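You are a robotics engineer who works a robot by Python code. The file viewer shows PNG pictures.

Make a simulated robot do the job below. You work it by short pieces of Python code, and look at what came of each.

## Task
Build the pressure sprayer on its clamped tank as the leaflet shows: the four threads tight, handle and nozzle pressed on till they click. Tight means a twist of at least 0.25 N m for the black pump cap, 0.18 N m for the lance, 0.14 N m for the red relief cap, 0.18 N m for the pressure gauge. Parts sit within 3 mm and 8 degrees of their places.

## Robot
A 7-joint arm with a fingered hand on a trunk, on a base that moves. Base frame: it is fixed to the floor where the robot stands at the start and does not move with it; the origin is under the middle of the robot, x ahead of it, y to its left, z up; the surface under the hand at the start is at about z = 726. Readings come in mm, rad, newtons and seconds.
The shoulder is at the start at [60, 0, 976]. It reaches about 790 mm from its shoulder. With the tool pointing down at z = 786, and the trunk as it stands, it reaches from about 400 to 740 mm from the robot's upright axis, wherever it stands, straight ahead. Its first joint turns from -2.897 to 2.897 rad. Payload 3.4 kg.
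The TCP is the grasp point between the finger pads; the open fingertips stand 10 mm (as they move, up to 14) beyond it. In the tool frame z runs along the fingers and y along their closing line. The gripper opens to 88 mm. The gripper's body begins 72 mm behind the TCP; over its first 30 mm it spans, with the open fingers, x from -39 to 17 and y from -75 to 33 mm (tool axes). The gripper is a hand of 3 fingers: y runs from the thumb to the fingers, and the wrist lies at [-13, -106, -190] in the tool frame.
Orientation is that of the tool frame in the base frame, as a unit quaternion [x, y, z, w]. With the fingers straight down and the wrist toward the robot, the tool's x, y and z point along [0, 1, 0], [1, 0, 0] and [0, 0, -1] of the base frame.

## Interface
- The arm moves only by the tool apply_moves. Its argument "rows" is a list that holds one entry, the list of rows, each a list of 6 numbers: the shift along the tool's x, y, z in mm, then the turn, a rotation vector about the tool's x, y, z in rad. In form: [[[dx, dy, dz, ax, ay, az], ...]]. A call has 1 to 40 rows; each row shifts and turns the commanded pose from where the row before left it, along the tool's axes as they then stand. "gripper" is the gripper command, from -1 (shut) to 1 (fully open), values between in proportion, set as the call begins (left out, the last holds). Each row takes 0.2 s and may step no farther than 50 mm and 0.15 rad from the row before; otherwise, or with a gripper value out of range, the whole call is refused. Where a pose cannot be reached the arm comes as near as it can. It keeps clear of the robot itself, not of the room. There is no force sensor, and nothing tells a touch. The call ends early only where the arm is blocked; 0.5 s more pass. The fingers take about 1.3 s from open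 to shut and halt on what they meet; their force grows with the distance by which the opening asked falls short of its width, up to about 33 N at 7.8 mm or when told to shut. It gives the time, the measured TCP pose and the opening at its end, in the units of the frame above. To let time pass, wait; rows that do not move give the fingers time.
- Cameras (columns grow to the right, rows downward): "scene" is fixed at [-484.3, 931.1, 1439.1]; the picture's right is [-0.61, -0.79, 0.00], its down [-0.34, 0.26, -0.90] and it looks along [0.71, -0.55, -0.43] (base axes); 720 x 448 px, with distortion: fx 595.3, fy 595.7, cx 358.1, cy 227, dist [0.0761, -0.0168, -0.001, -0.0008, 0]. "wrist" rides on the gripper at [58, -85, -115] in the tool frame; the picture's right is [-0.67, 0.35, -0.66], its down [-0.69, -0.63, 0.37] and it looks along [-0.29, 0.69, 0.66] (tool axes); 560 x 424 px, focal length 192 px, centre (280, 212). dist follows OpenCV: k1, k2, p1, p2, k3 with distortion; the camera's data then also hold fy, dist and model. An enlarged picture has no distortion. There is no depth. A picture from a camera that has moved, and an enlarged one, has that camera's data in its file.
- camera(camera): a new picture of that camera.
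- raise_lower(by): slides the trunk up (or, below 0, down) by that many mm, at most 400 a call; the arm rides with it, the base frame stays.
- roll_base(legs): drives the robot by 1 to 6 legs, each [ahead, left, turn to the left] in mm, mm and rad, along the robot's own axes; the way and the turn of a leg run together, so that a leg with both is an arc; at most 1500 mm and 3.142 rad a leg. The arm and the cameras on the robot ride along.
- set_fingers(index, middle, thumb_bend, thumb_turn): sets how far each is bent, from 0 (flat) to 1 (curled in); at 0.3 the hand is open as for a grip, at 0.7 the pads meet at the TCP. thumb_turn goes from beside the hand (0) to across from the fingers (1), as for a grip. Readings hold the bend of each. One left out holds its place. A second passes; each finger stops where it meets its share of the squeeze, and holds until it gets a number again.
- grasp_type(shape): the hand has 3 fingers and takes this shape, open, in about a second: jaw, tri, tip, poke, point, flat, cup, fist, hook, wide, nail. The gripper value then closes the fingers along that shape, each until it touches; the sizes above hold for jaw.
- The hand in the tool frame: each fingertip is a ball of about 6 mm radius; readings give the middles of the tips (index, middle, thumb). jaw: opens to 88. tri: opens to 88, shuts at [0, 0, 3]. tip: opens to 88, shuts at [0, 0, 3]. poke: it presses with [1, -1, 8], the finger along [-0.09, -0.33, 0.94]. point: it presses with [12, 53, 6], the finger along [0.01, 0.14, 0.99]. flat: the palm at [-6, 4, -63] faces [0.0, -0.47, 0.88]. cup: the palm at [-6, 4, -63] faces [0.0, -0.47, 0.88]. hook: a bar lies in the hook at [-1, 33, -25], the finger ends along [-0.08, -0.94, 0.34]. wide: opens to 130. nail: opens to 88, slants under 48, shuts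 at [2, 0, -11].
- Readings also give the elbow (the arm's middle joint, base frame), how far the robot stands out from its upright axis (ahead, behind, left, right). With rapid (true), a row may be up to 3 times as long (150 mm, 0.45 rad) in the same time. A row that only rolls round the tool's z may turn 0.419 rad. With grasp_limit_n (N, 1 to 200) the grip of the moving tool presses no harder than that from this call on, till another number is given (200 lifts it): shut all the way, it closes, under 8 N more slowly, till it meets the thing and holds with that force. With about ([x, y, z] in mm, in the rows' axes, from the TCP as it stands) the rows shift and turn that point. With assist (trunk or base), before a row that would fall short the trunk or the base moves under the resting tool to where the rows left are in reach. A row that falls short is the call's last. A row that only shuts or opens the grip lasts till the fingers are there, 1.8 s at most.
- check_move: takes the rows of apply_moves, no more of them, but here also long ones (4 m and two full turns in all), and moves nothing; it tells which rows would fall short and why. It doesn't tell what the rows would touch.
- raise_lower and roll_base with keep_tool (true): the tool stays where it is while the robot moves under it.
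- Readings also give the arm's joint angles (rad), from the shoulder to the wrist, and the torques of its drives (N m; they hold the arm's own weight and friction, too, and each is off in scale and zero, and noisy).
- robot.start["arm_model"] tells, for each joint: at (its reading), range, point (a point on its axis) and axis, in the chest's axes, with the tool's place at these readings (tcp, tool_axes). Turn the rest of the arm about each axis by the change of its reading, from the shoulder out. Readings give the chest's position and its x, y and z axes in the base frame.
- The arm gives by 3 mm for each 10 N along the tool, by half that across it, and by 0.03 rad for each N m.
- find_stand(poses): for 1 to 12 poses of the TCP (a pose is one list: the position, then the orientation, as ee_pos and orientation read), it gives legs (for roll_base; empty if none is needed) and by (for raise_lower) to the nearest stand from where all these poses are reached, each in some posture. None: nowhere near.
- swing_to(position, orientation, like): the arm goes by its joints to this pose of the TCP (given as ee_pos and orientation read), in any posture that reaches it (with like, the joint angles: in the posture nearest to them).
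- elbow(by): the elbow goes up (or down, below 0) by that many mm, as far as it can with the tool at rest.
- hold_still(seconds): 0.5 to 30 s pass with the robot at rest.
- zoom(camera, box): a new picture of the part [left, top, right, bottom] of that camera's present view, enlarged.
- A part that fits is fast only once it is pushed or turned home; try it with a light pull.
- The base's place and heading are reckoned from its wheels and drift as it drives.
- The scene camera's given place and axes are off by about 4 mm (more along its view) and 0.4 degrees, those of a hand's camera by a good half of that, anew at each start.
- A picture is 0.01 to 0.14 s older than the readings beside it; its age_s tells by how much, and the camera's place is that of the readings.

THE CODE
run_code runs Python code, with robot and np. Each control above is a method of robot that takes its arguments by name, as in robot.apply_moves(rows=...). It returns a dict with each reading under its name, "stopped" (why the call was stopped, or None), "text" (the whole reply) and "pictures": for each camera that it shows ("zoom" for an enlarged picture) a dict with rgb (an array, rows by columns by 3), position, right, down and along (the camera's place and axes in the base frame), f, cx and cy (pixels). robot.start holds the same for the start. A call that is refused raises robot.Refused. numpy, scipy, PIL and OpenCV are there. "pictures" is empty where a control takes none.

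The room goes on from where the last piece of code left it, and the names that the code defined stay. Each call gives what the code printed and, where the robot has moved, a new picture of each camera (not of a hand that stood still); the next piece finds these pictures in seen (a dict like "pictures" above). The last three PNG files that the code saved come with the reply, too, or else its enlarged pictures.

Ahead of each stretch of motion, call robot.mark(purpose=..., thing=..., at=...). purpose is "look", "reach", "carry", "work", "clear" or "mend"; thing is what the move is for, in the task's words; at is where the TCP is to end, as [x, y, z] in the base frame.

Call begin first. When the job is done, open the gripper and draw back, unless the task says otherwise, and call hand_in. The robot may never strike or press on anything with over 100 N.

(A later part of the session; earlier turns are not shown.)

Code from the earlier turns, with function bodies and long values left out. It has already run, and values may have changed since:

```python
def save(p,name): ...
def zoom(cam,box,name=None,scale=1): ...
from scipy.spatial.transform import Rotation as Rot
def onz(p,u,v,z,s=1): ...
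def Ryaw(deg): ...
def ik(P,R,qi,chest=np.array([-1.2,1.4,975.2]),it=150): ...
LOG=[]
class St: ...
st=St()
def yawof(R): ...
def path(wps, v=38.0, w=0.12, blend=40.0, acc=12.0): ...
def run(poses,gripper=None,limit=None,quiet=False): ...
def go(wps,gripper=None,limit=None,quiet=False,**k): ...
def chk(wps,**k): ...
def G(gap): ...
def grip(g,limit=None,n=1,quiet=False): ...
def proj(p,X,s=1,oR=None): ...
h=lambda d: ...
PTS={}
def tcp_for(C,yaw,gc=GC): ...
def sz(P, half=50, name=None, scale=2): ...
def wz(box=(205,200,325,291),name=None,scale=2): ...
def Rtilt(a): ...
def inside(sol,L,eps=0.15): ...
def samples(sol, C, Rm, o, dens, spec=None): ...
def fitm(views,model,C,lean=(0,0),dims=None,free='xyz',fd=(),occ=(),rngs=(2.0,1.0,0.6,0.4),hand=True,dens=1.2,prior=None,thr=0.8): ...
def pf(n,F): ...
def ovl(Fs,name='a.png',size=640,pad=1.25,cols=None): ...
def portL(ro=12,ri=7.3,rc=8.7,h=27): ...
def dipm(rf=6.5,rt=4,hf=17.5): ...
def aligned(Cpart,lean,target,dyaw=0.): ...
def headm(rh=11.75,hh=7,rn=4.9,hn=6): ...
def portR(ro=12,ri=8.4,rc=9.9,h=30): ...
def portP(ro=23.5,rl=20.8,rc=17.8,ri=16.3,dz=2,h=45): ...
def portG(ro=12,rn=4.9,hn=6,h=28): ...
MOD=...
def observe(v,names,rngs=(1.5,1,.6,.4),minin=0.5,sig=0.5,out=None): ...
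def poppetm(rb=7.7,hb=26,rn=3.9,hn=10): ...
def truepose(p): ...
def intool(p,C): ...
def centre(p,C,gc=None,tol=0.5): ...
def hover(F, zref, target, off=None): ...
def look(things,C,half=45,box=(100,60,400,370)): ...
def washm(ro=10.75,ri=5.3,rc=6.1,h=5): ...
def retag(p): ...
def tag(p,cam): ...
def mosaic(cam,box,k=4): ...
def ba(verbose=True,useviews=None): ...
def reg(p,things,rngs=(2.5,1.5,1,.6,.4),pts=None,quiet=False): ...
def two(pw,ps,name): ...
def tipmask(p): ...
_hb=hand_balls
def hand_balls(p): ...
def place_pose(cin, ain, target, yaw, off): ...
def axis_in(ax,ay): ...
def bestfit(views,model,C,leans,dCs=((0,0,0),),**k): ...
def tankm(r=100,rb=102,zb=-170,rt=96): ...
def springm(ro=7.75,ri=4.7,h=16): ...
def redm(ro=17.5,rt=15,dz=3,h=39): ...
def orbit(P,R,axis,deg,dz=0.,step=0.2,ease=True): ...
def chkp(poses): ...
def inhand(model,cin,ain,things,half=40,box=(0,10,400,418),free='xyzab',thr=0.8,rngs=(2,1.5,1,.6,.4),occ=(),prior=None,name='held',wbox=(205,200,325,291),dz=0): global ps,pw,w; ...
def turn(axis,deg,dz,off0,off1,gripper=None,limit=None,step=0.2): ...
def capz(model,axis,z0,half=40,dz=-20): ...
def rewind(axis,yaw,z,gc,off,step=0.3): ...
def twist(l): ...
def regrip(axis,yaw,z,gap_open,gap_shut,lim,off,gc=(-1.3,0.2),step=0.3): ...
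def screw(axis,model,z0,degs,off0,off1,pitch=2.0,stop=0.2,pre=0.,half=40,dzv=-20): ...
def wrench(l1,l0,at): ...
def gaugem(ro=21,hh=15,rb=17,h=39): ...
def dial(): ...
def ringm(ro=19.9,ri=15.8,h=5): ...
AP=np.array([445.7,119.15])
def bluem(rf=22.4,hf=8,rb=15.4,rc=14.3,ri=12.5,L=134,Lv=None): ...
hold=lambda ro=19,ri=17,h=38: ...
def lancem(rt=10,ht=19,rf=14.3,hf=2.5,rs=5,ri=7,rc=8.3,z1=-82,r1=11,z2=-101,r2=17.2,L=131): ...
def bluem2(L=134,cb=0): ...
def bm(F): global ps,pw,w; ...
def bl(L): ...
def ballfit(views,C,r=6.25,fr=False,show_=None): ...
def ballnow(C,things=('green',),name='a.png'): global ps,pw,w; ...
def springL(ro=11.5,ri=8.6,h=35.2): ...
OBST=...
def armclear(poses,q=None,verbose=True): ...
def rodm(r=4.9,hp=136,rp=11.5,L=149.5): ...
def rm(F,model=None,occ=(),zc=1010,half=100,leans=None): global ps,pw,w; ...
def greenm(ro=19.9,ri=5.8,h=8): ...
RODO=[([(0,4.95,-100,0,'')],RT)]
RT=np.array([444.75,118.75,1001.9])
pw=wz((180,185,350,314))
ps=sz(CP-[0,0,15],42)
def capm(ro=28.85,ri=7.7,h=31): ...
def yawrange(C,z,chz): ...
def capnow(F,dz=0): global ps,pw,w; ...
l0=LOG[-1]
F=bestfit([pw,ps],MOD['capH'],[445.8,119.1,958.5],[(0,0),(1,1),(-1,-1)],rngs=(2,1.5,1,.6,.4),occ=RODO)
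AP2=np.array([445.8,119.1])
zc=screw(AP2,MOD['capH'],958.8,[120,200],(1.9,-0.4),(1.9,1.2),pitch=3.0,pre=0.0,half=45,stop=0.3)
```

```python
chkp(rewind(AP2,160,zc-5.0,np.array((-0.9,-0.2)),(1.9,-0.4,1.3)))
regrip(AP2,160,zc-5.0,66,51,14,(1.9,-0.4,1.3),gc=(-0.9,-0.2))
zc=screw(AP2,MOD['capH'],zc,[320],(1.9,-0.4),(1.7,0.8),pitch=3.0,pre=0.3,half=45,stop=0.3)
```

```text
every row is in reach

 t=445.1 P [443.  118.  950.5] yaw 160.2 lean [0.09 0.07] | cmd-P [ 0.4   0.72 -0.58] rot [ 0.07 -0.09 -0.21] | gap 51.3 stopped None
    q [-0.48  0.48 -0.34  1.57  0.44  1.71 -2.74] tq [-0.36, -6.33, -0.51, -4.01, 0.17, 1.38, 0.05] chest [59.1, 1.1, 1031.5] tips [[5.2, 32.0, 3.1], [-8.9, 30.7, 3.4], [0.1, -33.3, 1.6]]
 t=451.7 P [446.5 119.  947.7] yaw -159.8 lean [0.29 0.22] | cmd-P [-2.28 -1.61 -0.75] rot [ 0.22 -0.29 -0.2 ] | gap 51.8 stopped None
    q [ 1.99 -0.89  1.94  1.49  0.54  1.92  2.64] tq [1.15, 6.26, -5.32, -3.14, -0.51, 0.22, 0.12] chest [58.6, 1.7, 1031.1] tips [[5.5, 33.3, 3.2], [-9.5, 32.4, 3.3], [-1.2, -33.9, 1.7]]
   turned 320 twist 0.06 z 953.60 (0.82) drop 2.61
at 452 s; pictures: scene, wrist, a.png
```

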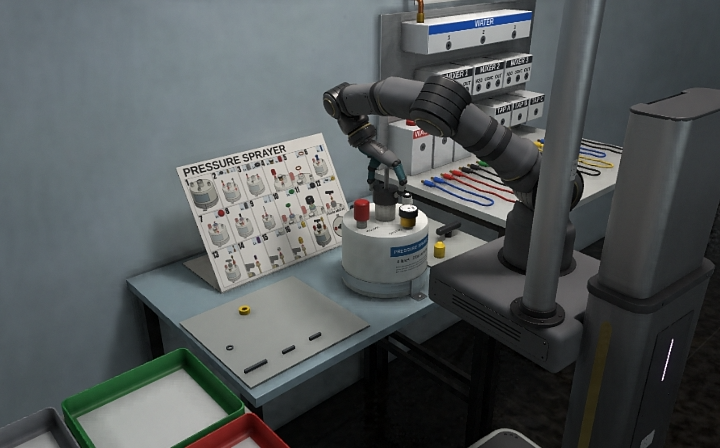

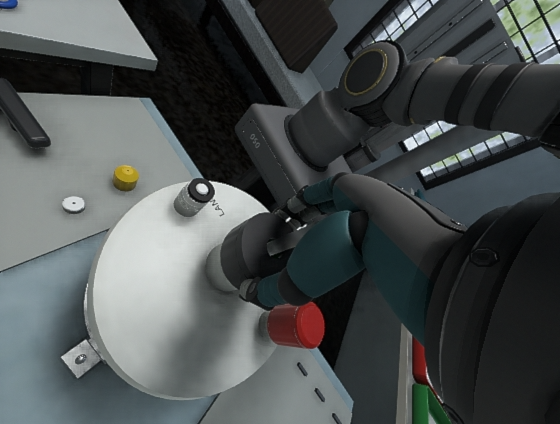

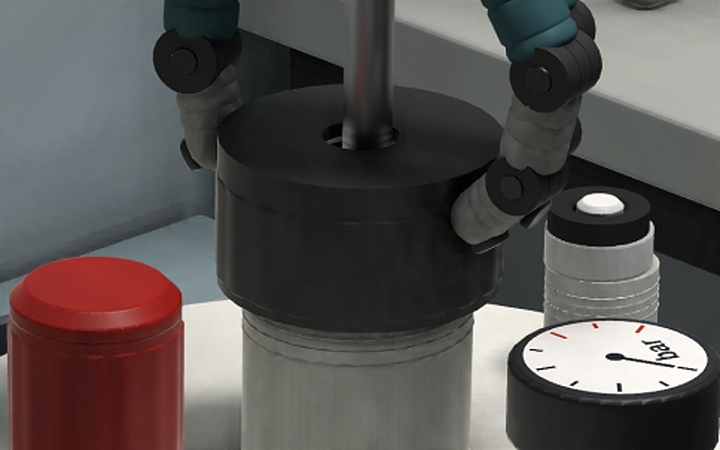

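```python
regrip(AP2,160,zc-4.0,66,51,14,(1.6,-0.4,0.9),gc=(-0.9,-0.2))
zc=screw(AP2,MOD['capH'],zc,[320],(1.6,-0.4),(1.9,1.0),pitch=3.0,pre=0.0,half=45,stop=0.3)
```

```text
t=459.1 P [445.9 118.3 949.7] yaw 160.2 lean [0.09 0.07] | cmd-P [-2.2   0.42 -1.  ] rot [ 0.07 -0.09 -0.21] | gap 53.1 stopped None
    q [-0.58  0.51 -0.47  1.57  0.48  1.73 -2.78] tq [-0.2, -5.92, -1.05, -3.55, 0.0, 0.78, 0.03] chest [58.8, 1.2, 1031.4] tips [[5.0, 32.2, 2.5], [-9.0, 32.9, 3.3], [-0.5, -32.7, 3.6]]
 t=465.8 P [445.8 115.9 946.9] yaw -159.8 lean [0.48 0.09] | cmd-P [-1.78  1.29 -0.86] rot [ 0.08 -0.48 -0.2 ] | gap 51.8 stopped None
    q [-0.7   0.56 -0.44  1.5   0.16  1.79  3.01] tq [0.59, -5.77, -2.15, -3.58, -0.42, 1.26, 0.14] chest [58.9, 1.7, 1031.6] tips [[5.0, 32.2, 2.5], [-9.6, 31.2, 3.2], [-0.8, -34.2, 1.7]]
   turned 320 twist 0.05 z 950.97 (0.72) drop 2.63
at 466 s; pictures: scene, wrist, a.png
```

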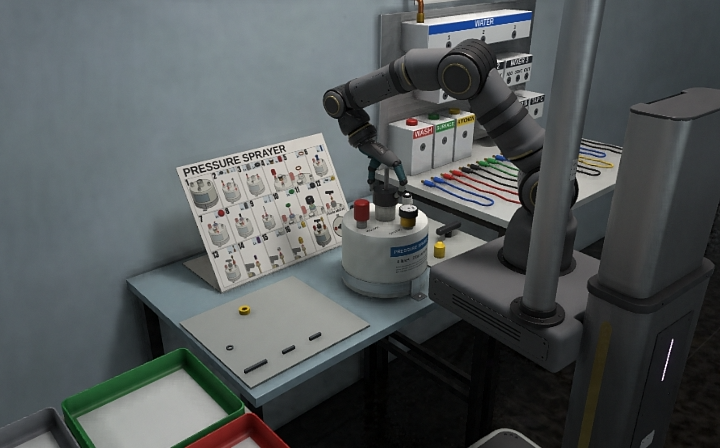

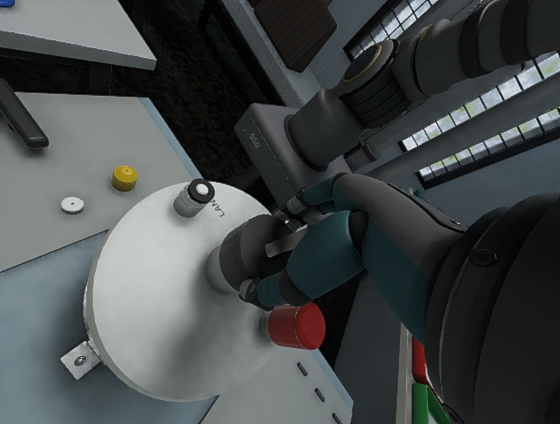

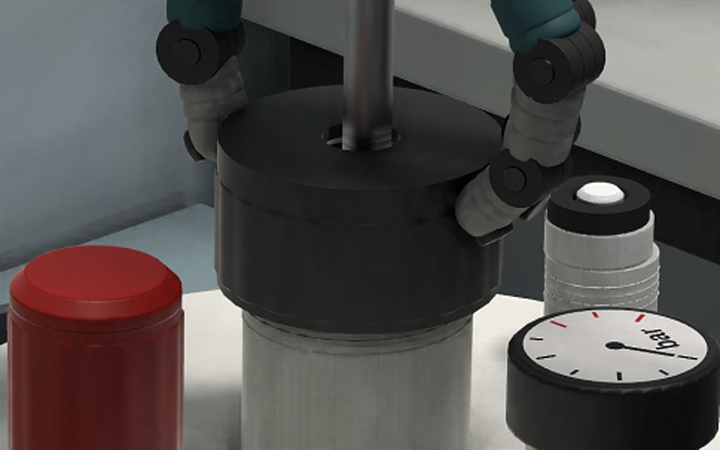

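```python
regrip(AP2,90,zc-4.0,66,47,24,(1.8,0.3,0.9),gc=(-0.9,-0.2))
zc=screw(AP2,MOD['capH'],zc,[130,25,20,20],(1.8,0.3),(1.9,1.0),pitch=2.4,pre=0.0,half=45,stop=0.36)
```

```text
t=472.4 P [443.7 118.4 946.9] yaw 90.1 lean [ 0.11 -0.11] | cmd-P [-0.6   0.6  -0.83] rot [-0.11 -0.11 -0.11] | gap 47.9 stopped None
    q [-1.93 -1.07 -1.44  2.06 -0.57  1.   -0.9 ] tq [-0.33, 4.35, 4.93, -1.94, 0.4, -0.2, 0.02] chest [59.4, 0.8, 1029.5] tips [[4.9, 32.2, 3.6], [-8.1, 32.7, 3.5], [-0.8, -32.2, 2.6]]
 t=475.9 P [445.7 118.4 946.1] yaw -39.9 lean [0.06 0.15] | cmd-P [-1.03  0.49 -0.9 ] rot [ 0.15 -0.06 -0.05] | gap 50.7 stopped None
    q [-0.81 -0.04 -0.17  2.24 -0.81  0.95  1.83] tq [1.19, -3.01, -1.25, -4.86, -0.58, 1.0, 0.07] chest [59.4, 1.6, 1031.1] tips [[4.2, 31.8, 4.1], [-10.2, 30.8, 4.0], [-0.4, -32.8, 3.6]]
   turned 130 twist 0.15 z 949.93 (0.65) drop 1.04
 t=477.2 P [446.2 118.4 945.6] yaw -64.5 lean [-0.16  0.2 ] | cmd-P [-1.38  0.04 -0.56] rot [ 0.2   0.16 -0.54] | gap 50.3 stopped None
    q [-0.81  0.13 -0.16  2.05 -0.67  1.2   2.1 ] tq [1.44, -3.77, -1.61, -4.05, -0.38, 1.22, 0.15] chest [59.6, 1.7, 1031.2] tips [[4.9, 31.4, 3.4], [-8.6, 30.5, 4.0], [-1.9, -32.9, 1.9]]
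   turned 155 twist 0.25 z 949.74 (0.70) drop 0.20
 t=478.3 P [446.4 118.2 945.3] yaw -84.0 lean [-0.01  0.11] | cmd-P [-1.58 -0.15 -0.4 ] rot [ 0.11  0.   -0.96] | gap 50.4 stopped None
    q [-0.79  0.25 -0.18  1.9  -0.52  1.38  2.28] tq [1.58, -4.53, -2.09, -4.74, -0.43, 0.74, 0.35] chest [59.3, 1.6, 1031.2] tips [[6.1, 31.4, 2.8], [-8.6, 30.5, 4.0], [-5.4, -33.4, 1.5]]
   turned 175 twist 0.38 z 949.66 (0.67) drop 0.07
at 478 s; pictures: scene, wrist, a.png
```

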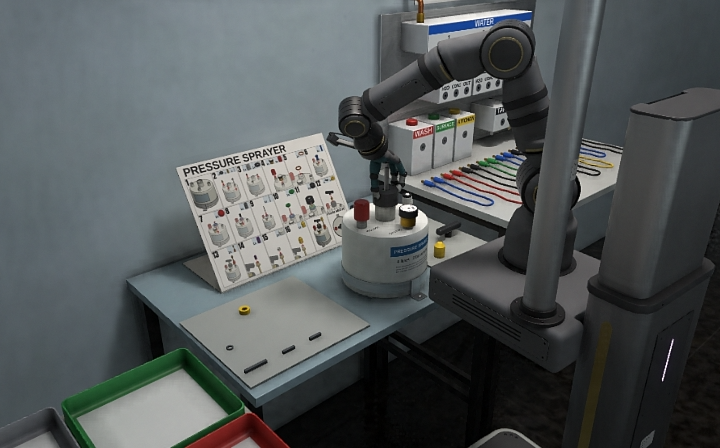

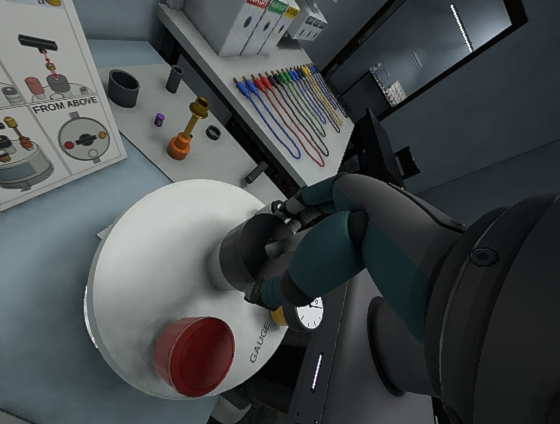

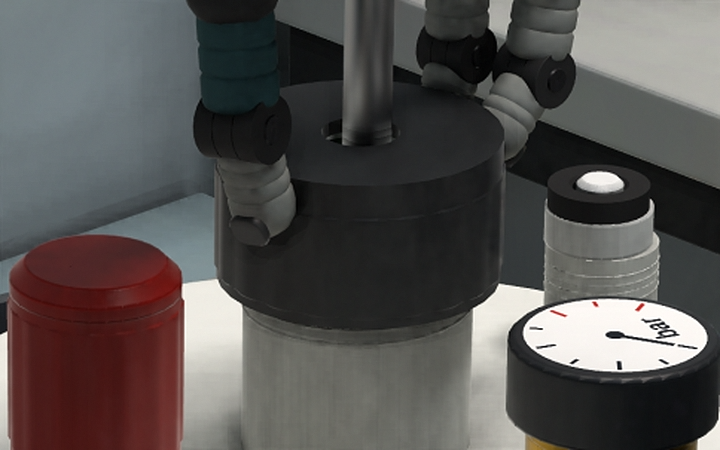

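```python
PTS['Ecap']=np.r_[AP2,zc];MOD['Ecap']=MOD['capH'];OBST['pump']=(445.8,119,29,950)
robot.mark(purpose='clear',thing='black pump cap',at=[445,119,1030])
grip(G(66),limit=20)
YL=PTS['yellow'].copy();yw=22
T=tcp_for(YL-[0,0,3.0],yw,np.array([-1.5,0.7,3.0]))-[0.8,0.8,1.0]
wps=[(st.cP+[0,0,88],-75,20),((470,260,1030),-25),((505,420,880),yw),(T+[0,0,60],yw),(T+[0,0,16],yw,20)]
pp=path(wps,blend=[12,40,40,40]);armclear(pp+[(T,Ryaw(yw))]);chk(wps,blend=[12,40,40,40]);print([(p.round(),round(yawof(r))) for p,r in pp[:12]])
```

```text
t=479.7 P [446.5 116.9 945.3] yaw -84.6 lean [0.11 0.01] | cmd-P [-1.68  1.15 -0.4 ] rot [ 0.   -0.11 -0.39] | gap 68.2 stopped None
    q [-0.79  0.25 -0.18  1.89 -0.52  1.38  2.28] tq [0.13, -4.86, -0.6, -4.71, -0.28, 0.33, 0.0] chest [59.7, 1.3, 1031.2] tips [[4.7, 39.6, 4.4], [-9.3, 39.1, 2.5], [-2.1, -39.9, 2.7]]
{'red': (64, 0, 19), 'gauge': (89, 0, 19), 'pump': (51, 0, 19), 'lanceport': (98, 0, 18), 'tank': (120, 0, 19), 'lance': (256, 0, 18), 'rod': (9, 0, 18)} q [-1.04  1.14 -0.18  1.19 -0.63  0.34  1.17]
26 every row is in reach
fingertips at the last pose, as now bent (base frame): [[545.0, 474.0, 748.0], [551.0, 461.0, 749.0], [475.0, 438.0, 750.0]]
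[(array([445., 118., 952.]), -84), (array([445., 118., 970.]), -82), (array([445., 118., 989.]), -80), (array([ 445.,  118., 1009.]), -78), (array([ 445.,  119., 1027.]), -76), (array([ 446.,  127., 1033.]), -72), (array([ 450.,  144., 1032.]), -66), (array([ 453.,  163., 1032.]), -59), (array([ 456.,  182., 1032.]), -52), (array([ 460.,  201., 1031.]), -46), (array([ 463.,  220., 1031.]), -39), (array([ 466.,  239., 1030.]), -32)]
at 480 s; pictures: scene, wrist
```

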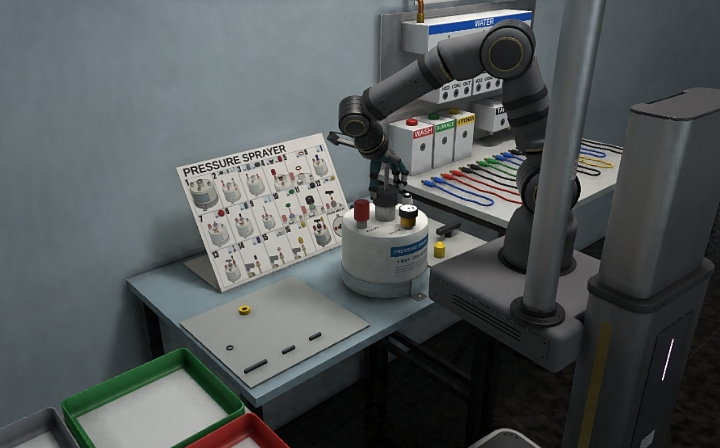

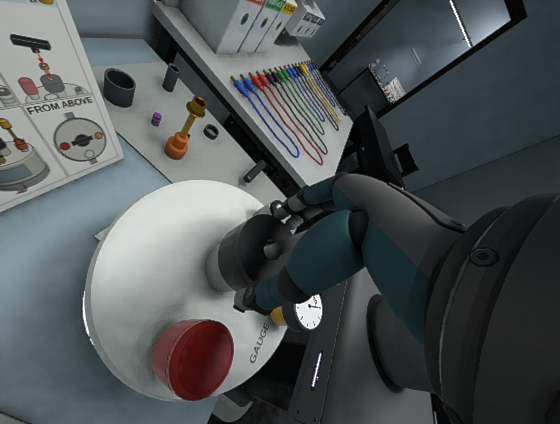

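```python
q=st.q.copy();ch=np.array(st.r['chest position'])
for p,r in pp[:8]: q=ik(p,r,q,ch,it=40)[0]
wo=armclear(pp[8:]+[(T,Ryaw(yw))],q=q)
if min(v[0] for v in wo.values())>45:
    robot.mark(purpose='reach',thing='yellow bumper ring',at=T.tolist())
    run(pp)
    print(st.r['elbow'])
    w=mosaic('wrist',(0,10,400,418));reg(w,['yellow'],pts={});save(w,'b.png')
    pw=wz((215,215,315,291));pw['dv']=w['dv'];ps=sz(YL-[0,0,4],24)
    def yelm(ro=11.4,ri=5.8,rc=6.8,h=10): return [(rc,ro,-1,0,'tis'),(ri,ro,-h,-1,'isjb')]
    F=fitm([pw,ps],yelm,YL,dims=dict(ro=11.4,ri=5.8,rc=6.8,h=10),fd=('ro','ri','rc','h'),free='xyz');pf('yellow',F);ci=intool(pw,F['C']);print(ci);ovl([F],'a.png',pad=1.5)
```

```text
{'red': (115, 18, 6), 'gauge': (150, 18, 4), 'pump': (141, 0, 18), 'lanceport': (200, 0, 18), 'tank': (131, 18, 8), 'lance': (335, 0, 18), 'rod': (98, 0, 18)} q [-1.04  1.14 -0.18  1.19 -0.63  0.34  1.17]
 t=486.1 P [511.4 453.4 752.5] yaw 22.2 lean [-0.06 -0.1 ] | cmd-P [ 0.57  1.67 -0.55] rot [-0.09  0.06 -0.17] | gap 67.9 stopped None
    q [-0.96  1.08 -0.05  1.22 -0.82  0.39  1.26] tq [0.39, -9.19, -0.58, -4.64, -0.1, -0.28, 0.0] chest [59.8, 1.8, 1030.6] tips [[4.7, 39.6, 4.4], [-9.3, 39.1, 2.5], [0.5, -40.2, 2.8]]
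[260.6, 200.8, 1122.6]
reg ['yellow 0.97'] res 0.2 true-ee [-1.28  1.11 -1.33] true-cmd [-1.85 -0.55 -0.79] [-0.02  0.01  0.11]
yellow C [514.18 454.74 736.82] lean [0. 0.] {'ro': 11.47, 'ri': 5.77, 'rc': 6.77, 'h': 9.93} inl [0.88, 0.9]
[-1.31  3.86 14.35]
at 486 s; pictures: scene, wrist, b.png, a.png
```

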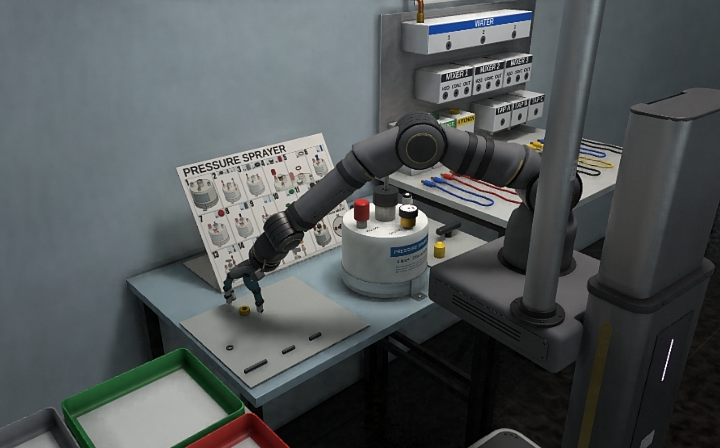

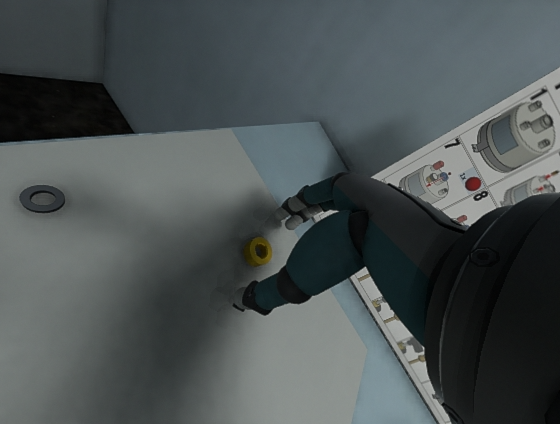

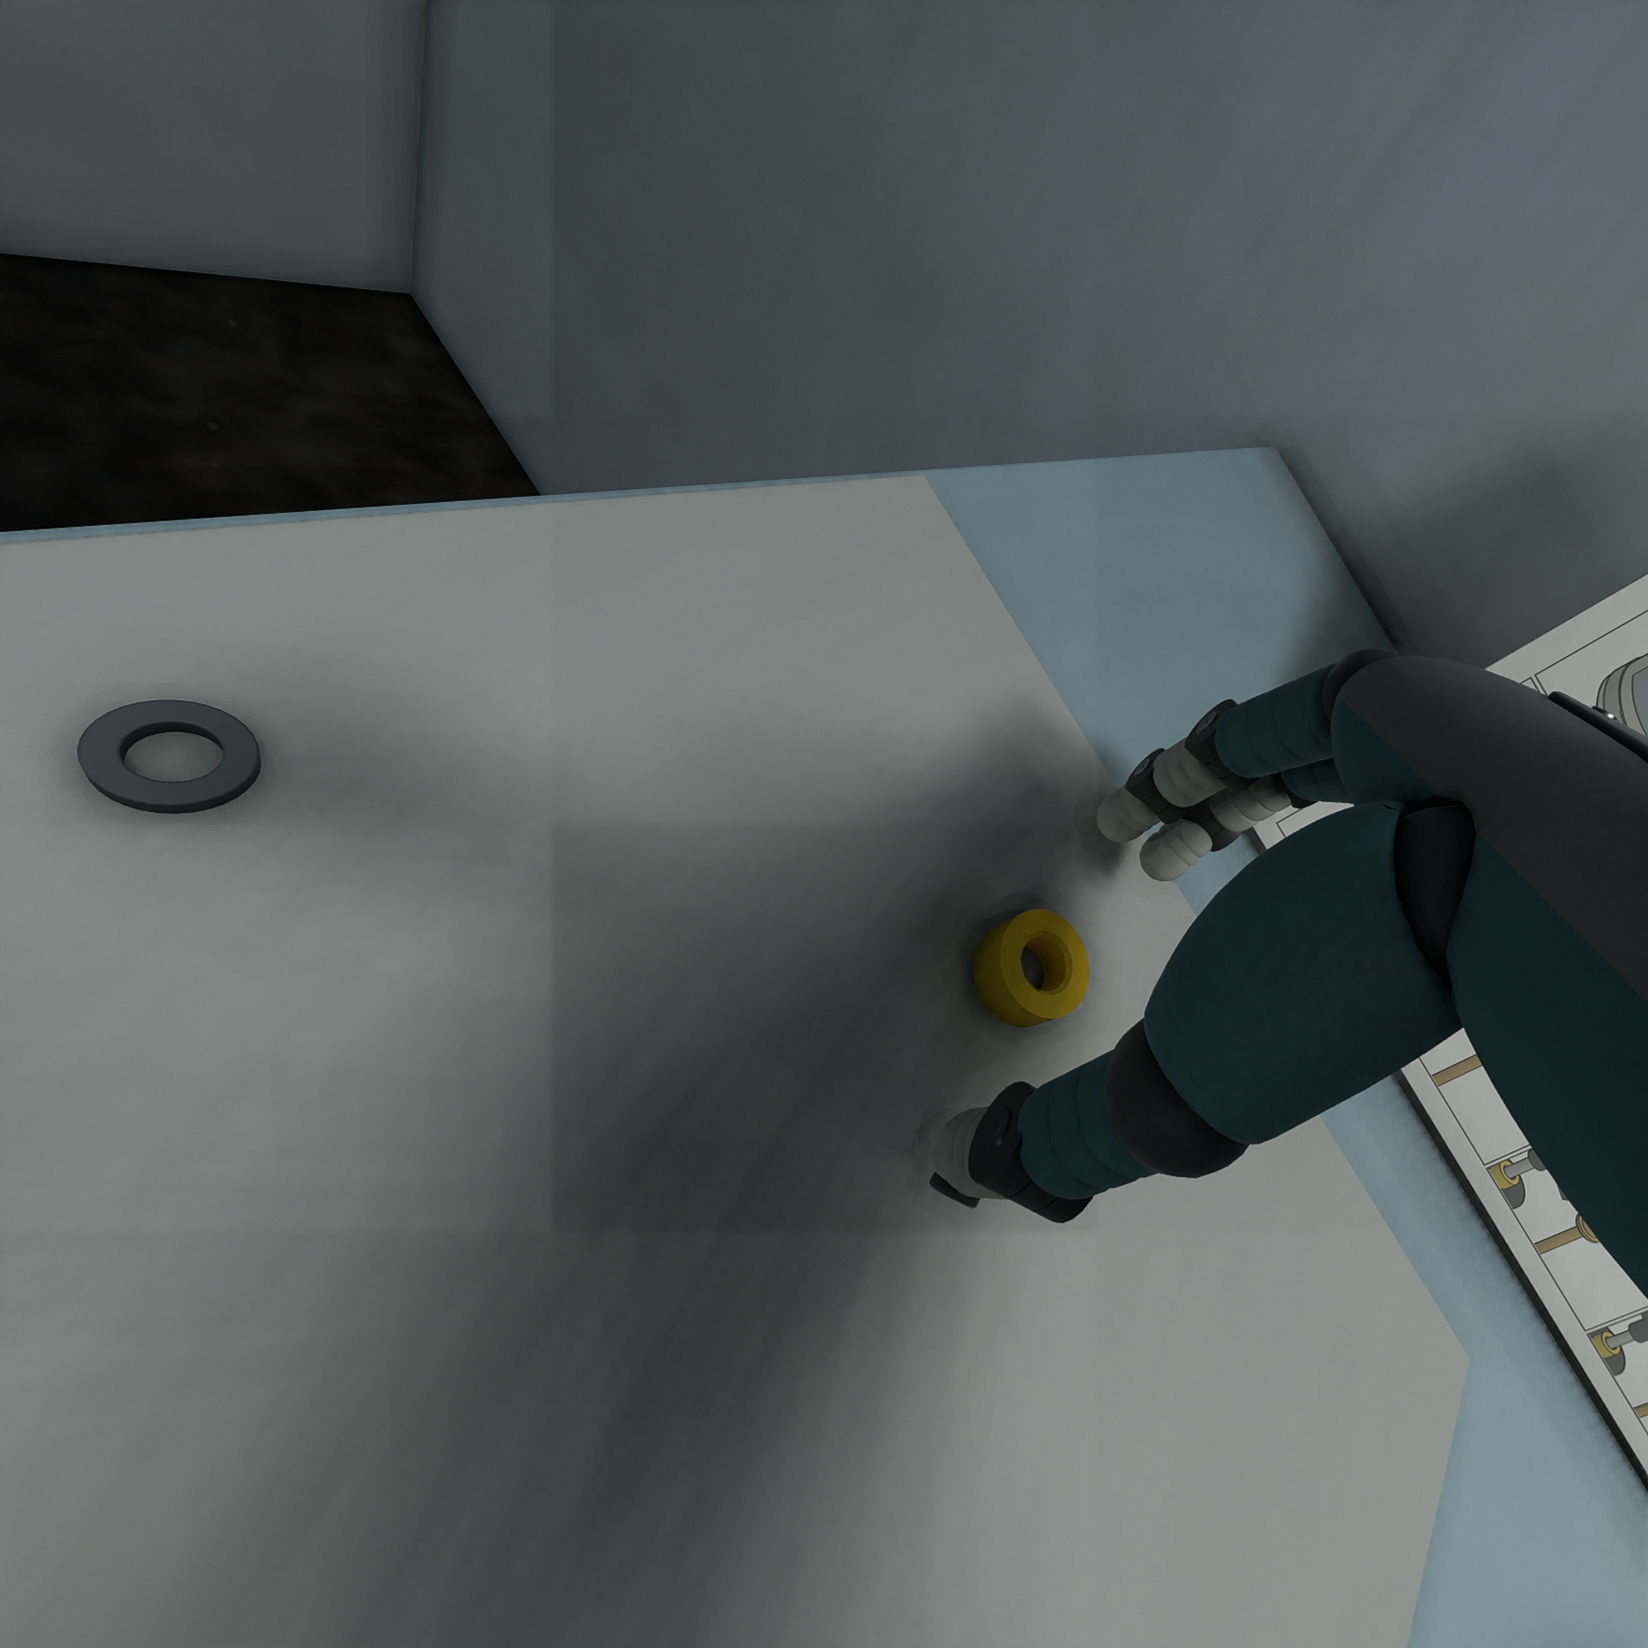

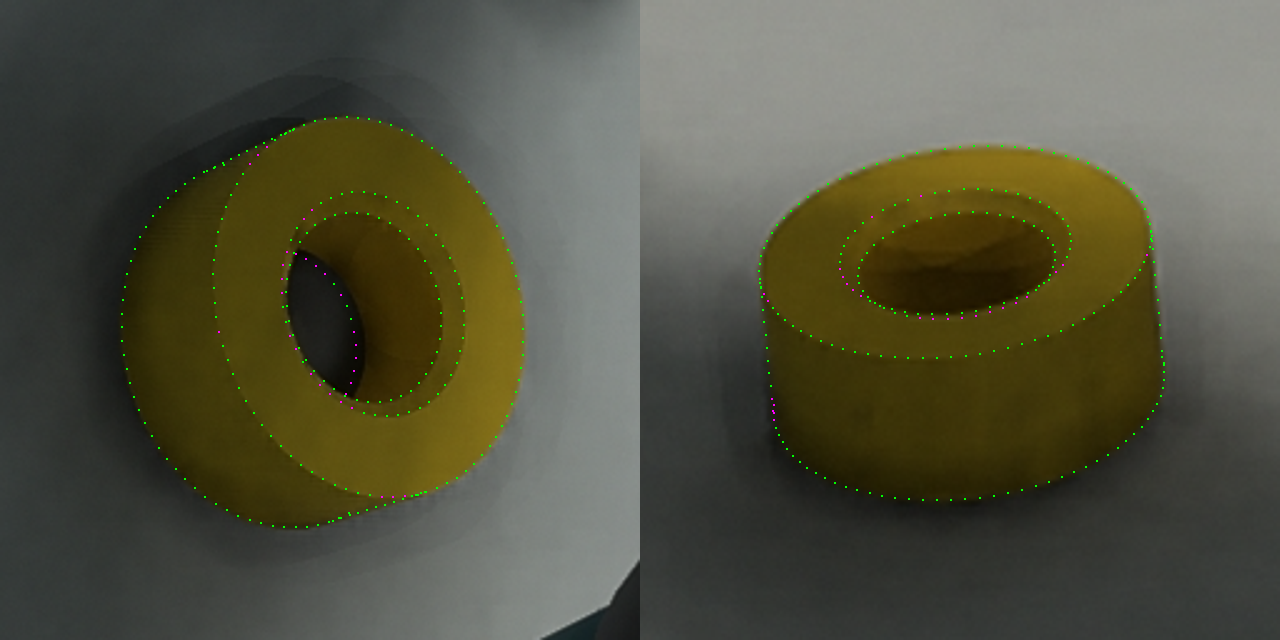

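```python
reg(w,['yellow'],pts={'matLbl':(923,476),'matLbr':(1470,1358),'grey':(170,751)});pw['dv']=w['dv']
MOD['yelH']=[(6.77,11.47,-1,0,'tis'),(5.77,11.47,-9.95,-1,'isb')]
F=fitm([pw,ps],MOD['yelH'],F['C'],free='xyz');pf('yellow',F);ci=intool(pw,F['C']);print(ci)
d=st.cR@(ci-np.array([-1.5,0.9,0.2]))
go([(st.cP+d,yw,2.6)],gripper=G(32),quiet=True)
w=mosaic('wrist',(0,10,400,418));reg(w,['yellow']);print(intool(w,PTS['yellow']))
grip(G(17.2),limit=8)
F=inhand(MOD['yelH'],(-1.5,0.9,0),(0,0,-1),['yellow'],half=24,wbox=(215,205,315,281),dz=-4);ovl([F],'a.png',pad=1.8)
```

```text
reg ['yellow 0.97'] res 3.5 true-ee [-0.5   0.94 -2.43] true-cmd [-1.06 -0.72 -1.88] [0.1  0.05 0.05]
yellow C [514.18 454.77 736.8 ] lean [0. 0.] {} inl [0.95, 0.91]
[-0.86  3.2  13.26]
reg ['yellow 0.96'] res 0.0 true-ee [ 0.38  0.62 -0.06] true-cmd [-0.67 -0.89  0.05] [-0.07  0.    0.06]
[-1.12  0.4   1.99]
 t=489.0 P [512.8 455.2 739.1] yaw 22.2 lean [ 0.1  -0.06] | cmd-P [ 1.06  1.32 -0.21] rot [-0.06 -0.09 -0.17] | gap 18.2 stopped None
    q [-0.96  1.12 -0.05  1.18 -0.82  0.39  1.26] tq [0.23, -8.9, -0.48, -4.9, -0.13, -0.28, 0.0] chest [59.8, 1.8, 1030.6] tips [[6.2, 14.1, 2.2], [-9.1, 15.9, 3.0], [-1.7, -14.9, 1.9]]
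reg ['yellow 0.84'] res 0.1 true-ee [ 0.06  1.02 -0.5 ] true-cmd [-1.   -0.3  -0.29] [-0.03 -0.01  0.07]
held C [513.25 454.83 737.98] lean [ 1.47 -0.57] {} inl [0.89, 0.89]
   in tool [-1.43 -0.16  0.62] [-1.11  1.15]
at 489 s; pictures: scene, wrist, a.png
```

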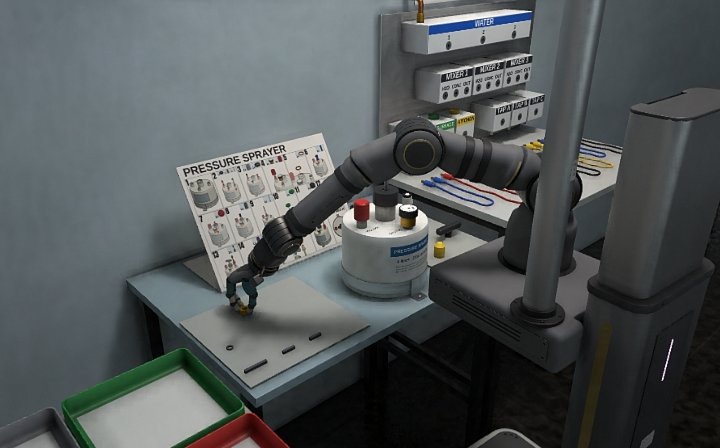

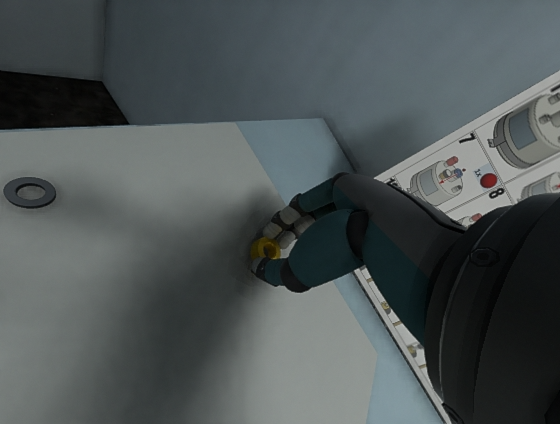

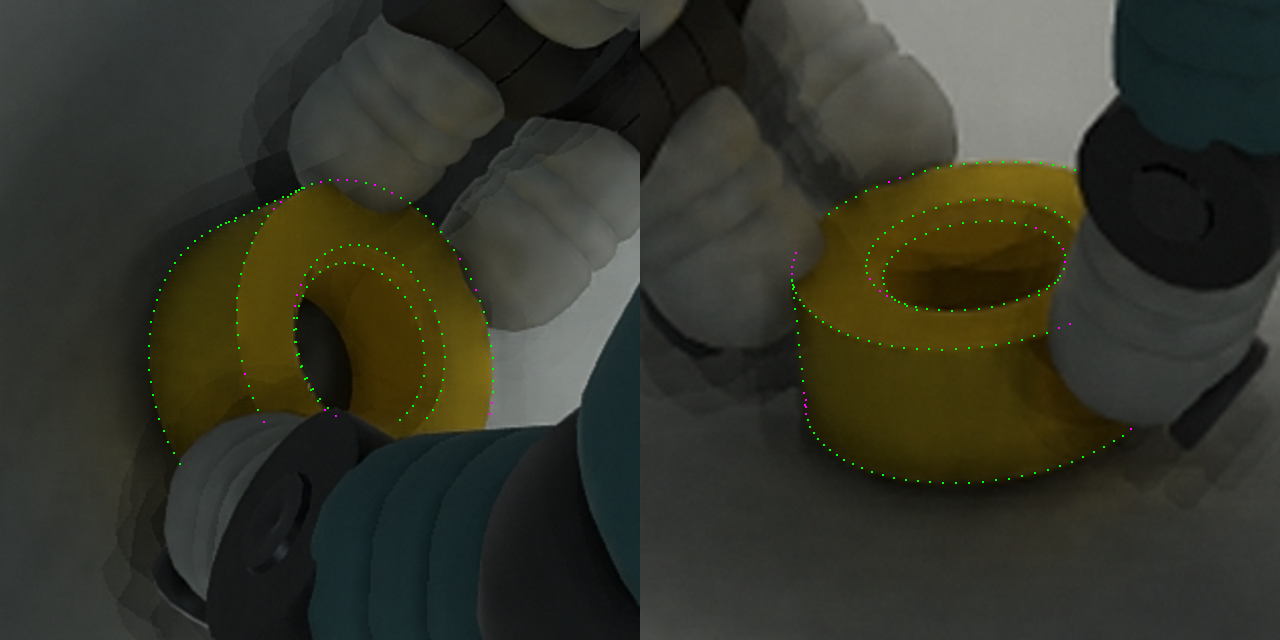

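```python
robot.mark(purpose='carry',thing='yellow bumper ring',at=[445,118.8,961])
cin=np.array([-1.5,0,-0.4])
H,RH=place_pose(cin,(0,0,-1),RT+[0,0,10+5],49,np.array([1.5,0.6,0.6]));print(H)
wps=[(st.cP+[0,0,60],yw,22),((495,370,950),30),((458,205,1050),45),(H+[0,0,20],RH),(H,RH,10)]
pp=[(st.cP+[0,0,-1.5],st.cR),(st.cP+[0,0,-2.4],st.cR),(st.cP+[0,0,-2.4],st.cR)]+path(wps)
armclear(pp);chkp(pp)
run(pp)
LM=['Ered','Egauge','Ecap','Ehead']
F=inhand(MOD['yelH'],cin,(0,0,-1),LM,half=36,wbox=(200,200,320,291),dz=-18)
RTOP2=[(0,3.75,-1.2,0,'t'),(0,4.95,-50,-1.2,'ts')]
Fr=fitm([pw,ps],RTOP2,RT,free='xyzab',occ=[([(0,11.47,-10,0,'')],F['C'],F['lean'])],prior=[3,3,1,2,2]);pf('rod',Fr);print('bottom',F['C']-10*F['R'][:,2]);ovl([F,Fr],'a.png',pad=1.1)
```

```text
[ 442.12  119.13 1015.9 ]
{'red': (110, 0, 6), 'gauge': (140, 21, 19), 'pump': (115, 21, 19), 'lanceport': (151, 21, 19), 'tank': (129, 2, 7), 'lance': (304, 21, 16), 'rod': (67, 21, 19)} q [-0.09 -0.27  0.02  2.23  0.62  0.78 -1.11]
every row is in reach

 t=494.0 P [ 442.9  118.1 1017. ] yaw 49.0 lean [ 0.07 -0.15] | cmd-P [-0.78  1.03 -1.1 ] rot [-0.15 -0.07 -0.04] | gap 17.5 stopped None
    q [-0.05 -0.26  0.05  2.21  0.64  0.79 -1.12] tq [-0.06, -2.49, -0.11, -5.24, 0.2, -0.35, 0.06] chest [58.6, 0.6, 1030.1] tips [[5.1, 14.3, 3.0], [-8.9, 14.7, 3.1], [-0.2, -14.5, 2.3]]
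reg ['Ered 0.55', 'Egauge 0.87', 'Ecap 0.61', 'Ehead 0.72'] res 1.2 true-ee [ 0.95 -0.13 -0.87] true-cmd [ 1.74 -1.17  0.23] [ 0.15 -0.1   0.04]
held C [ 447.53  118.78 1015.28] lean [ 3.2  -7.07] {} inl [0.29, 0.06]
   in tool [-2.24  3.02  0.86] [-7.01 -3.05]
rod C [ 444.54  118.75 1001.85] lean [-0.02  0.14] {} inl [0.77, 0.76]
bottom [ 446.97  120.01 1005.37]
at 494 s; pictures: scene, wrist, a.png
```

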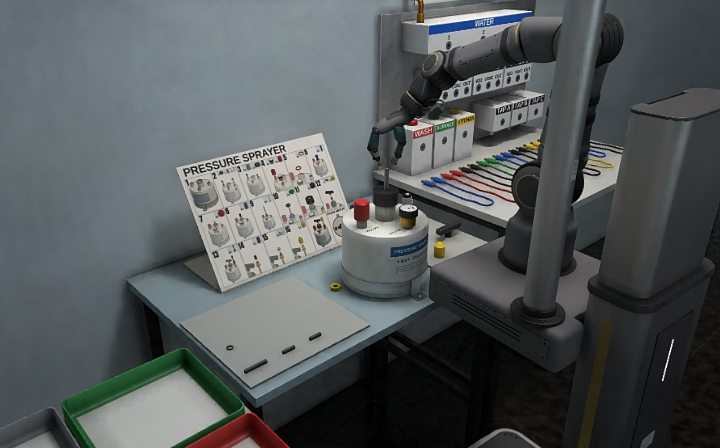

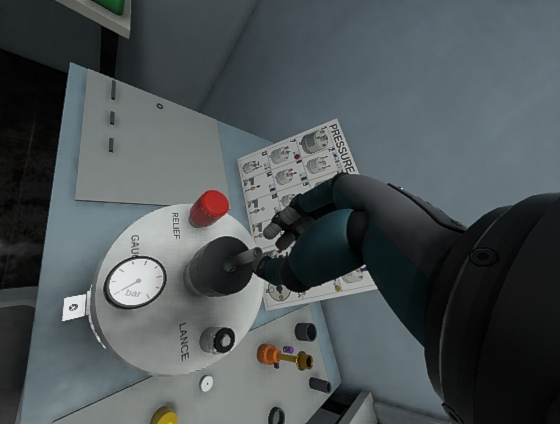

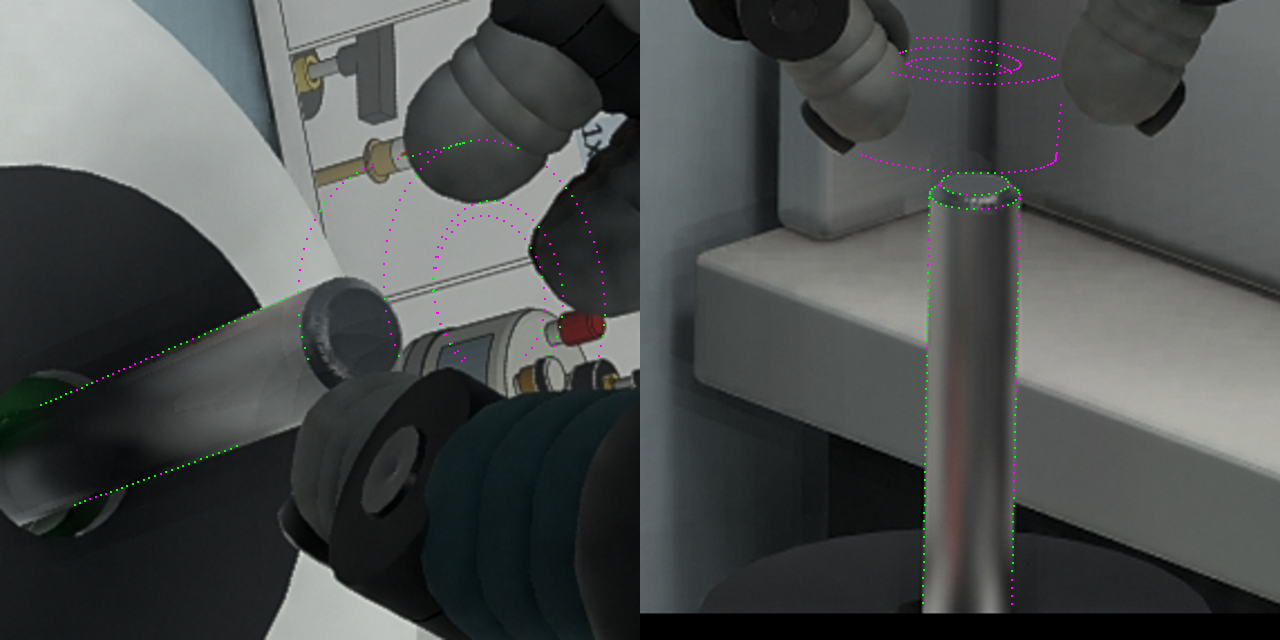

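```python
p=zoom('scene',[310,270,365,304],'a.png',2);p=tag(p,'scene')
C=onz(p,719,420,731.5,2);print(C)
p2=zoom('scene',[270,240,430,340],'b.png',2)
print(proj(w,C),proj(w,C)*400/1648)
```

```text
[472.92 237.17 731.5 ]
[740.11 858.58] [179.64 208.39]
at 494 s; pictures: a.png, b.png
```

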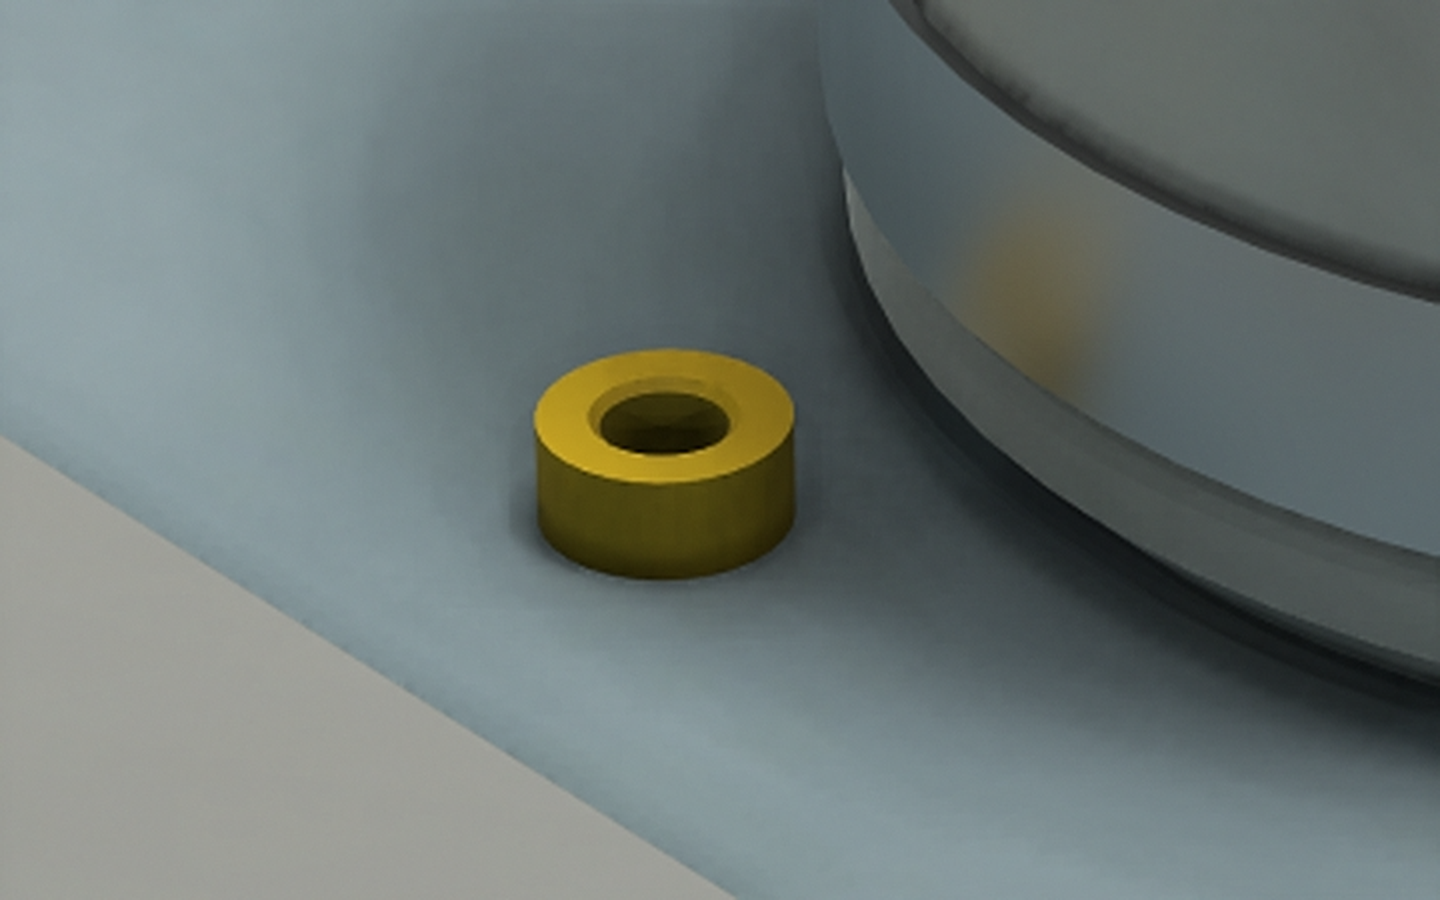

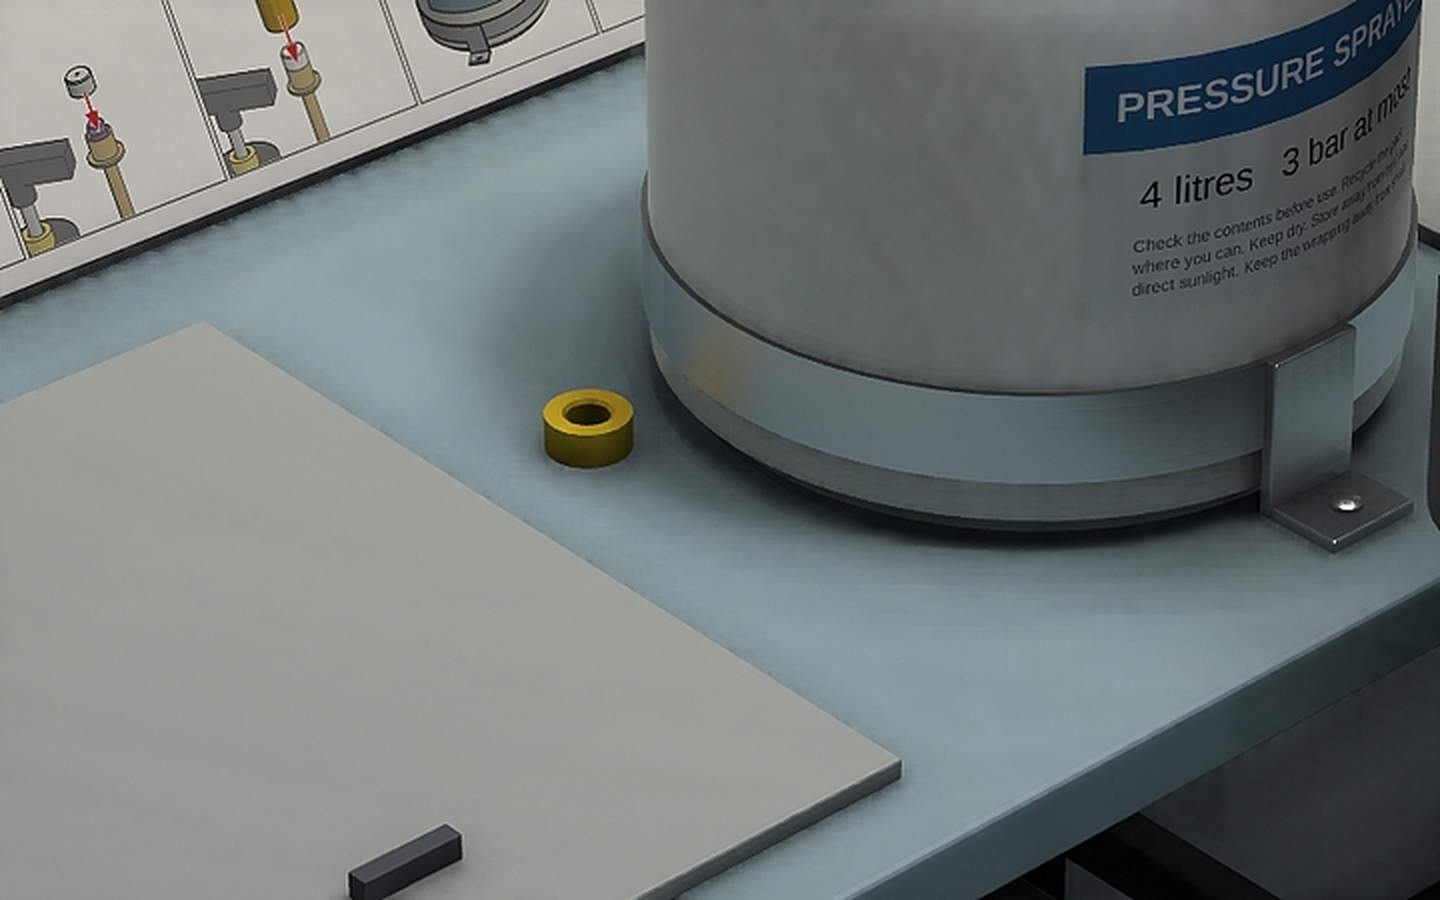

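```python
C=onz(p,664,416,731.8,2);Fy=fitm([p],MOD['yelH'],C,free='xy');pf('yellow',Fy);YL=Fy['C'].copy()
TC=np.array([445.7,119.1]);v=YL[:2]-TC;print(np.linalg.norm(v),np.degrees(np.arctan2(v[1],v[0])))
def handmodel(gap):
    h=(gap+13)/2;t=np.array([[5.4,h,3.2],[-9.3,h,3.2],[0,-h,2.4]])
    B=_hb(dict(tips=t,tP=np.zeros(3),tR=np.eye(3)))
    ex=[np.r_[x,22-67*s,-76-34*s,11] for x in (-13,6) for s in np.linspace(0,1,6)]
    ex+=[(-13,-62,-122,38),(-13,-75,-142,43),(-13,-90,-165,43),(-13,-106,-190,52),(58,-85,-118,24)]
    return np.r_[B,np.array(ex,float)]
def tankclear(P,R,gap):
    B=handmodel(gap);W=P+B[:,:3]@R.T;rad=np.hypot(W[:,0]-TC[0],W[:,1]-TC[1])
    c=np.hypot(np.maximum(0,rad-100),np.maximum(0,W[:,2]-881))-B[:,3]
    c2=np.hypot(np.maximum(0,rad-103),np.maximum(0,W[:,2]-765))-B[:,3];c=np.minimum(c,c2);i=c.argmin();return round(float(c[i]),1),B[i].round()
def leanR(yaw,deg): return Ryaw(yaw)@Rot.from_euler('y',-deg,degrees=True).as_matrix()
print(leanR(0,10)@[0,0,-1])
for yw in (-30,-22,-14,-6):
    for ln in (0,6,10):
        R=leanR(yw,ln);P=YL-[0,0,3]-R@[-1.5,0.8,3];print(yw,ln,tankclear(P,R,32),tankclear(P,R,18)[0])
```

```text
yellow C [476.18 240.81 731.8 ] lean [0. 0.] {} inl [0.98]
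125.47115929255077 75.9393139183942
[0.   0.17 0.98]
-30 0 (-1.1, array([-13.,  22., -76.,  11.])) -1.1
-30 6 (3.3, array([ -9.,  30., -10.,   8.])) 3.8
-30 10 (4.3, array([-9., 27., -5.,  7.])) 4.7
-22 0 (0.3, array([ -13.,  -62., -122.,   38.])) 0.3
-22 6 (7.3, array([-9., 24.,  1.,  7.])) 7.0
-22 10 (7.3, array([-9., 22.,  3.,  6.])) 7.3
-14 0 (-7.9, array([ -13.,  -62., -122.,   38.])) -7.9
-14 6 (3.7, array([ -13.,  -62., -122.,   38.])) 3.7
-14 10 (10.5, array([-9., 22.,  3.,  6.])) 9.4
-6 0 (-16.5, array([ -13.,  -62., -122.,   38.])) -16.5
-6 6 (-4.3, array([ -13.,  -62., -122.,   38.])) -4.3
-6 10 (4.0, array([ -13.,  -62., -122.,   38.])) 4.0
at 494 s; pictures: none, as the robot has not moved
```

```python
yw=-20;RL=leanR(yw,9);out=np.array([np.cos(np.radians(76)),np.sin(np.radians(76)),0])
T=YL-[0,0,3.2]-RL@[-1.5,0.8,3]-[0.0,0.0,0.2]
wps=[(st.cP+[0,0,16],49,12),((480,280,1010),leanR(5,3)),(T+45*out+[0,0,130],RL),(T+25*out+[0,0,32],RL,25),(T+3*out+[0,0,17],RL,10)]
pp=path(wps,blend=[8,40,40,10]);armclear(pp[3:]+[(T,RL)]);chkp(pp+[(T,RL)]);print([tankclear(p_,r_,32)[0] for p_,r_ in pp])
```

```text
{'red': (25, 18, 16), 'gauge': (98, 18, 8), 'pump': (81, 18, 16), 'lanceport': (169, 18, 16), 'tank': (10, 18, 16), 'lance': (284, 18, 18), 'rod': (76, 0, 19)} q [-0.82  0.85  0.03  1.8  -1.16  0.74  2.12]
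every row is in reach

[132.6, 140.2, 139.1, 136.3, 132.9, 129.7, 126.5, 126.2, 123.2, 106.5, 79.9, 60.1, 54.3, 51.7, 48.0, 43.3, 36.9, 31.0, 24.6, 16.7, 11.0]
at 494 s; pictures: scene, wrist
```

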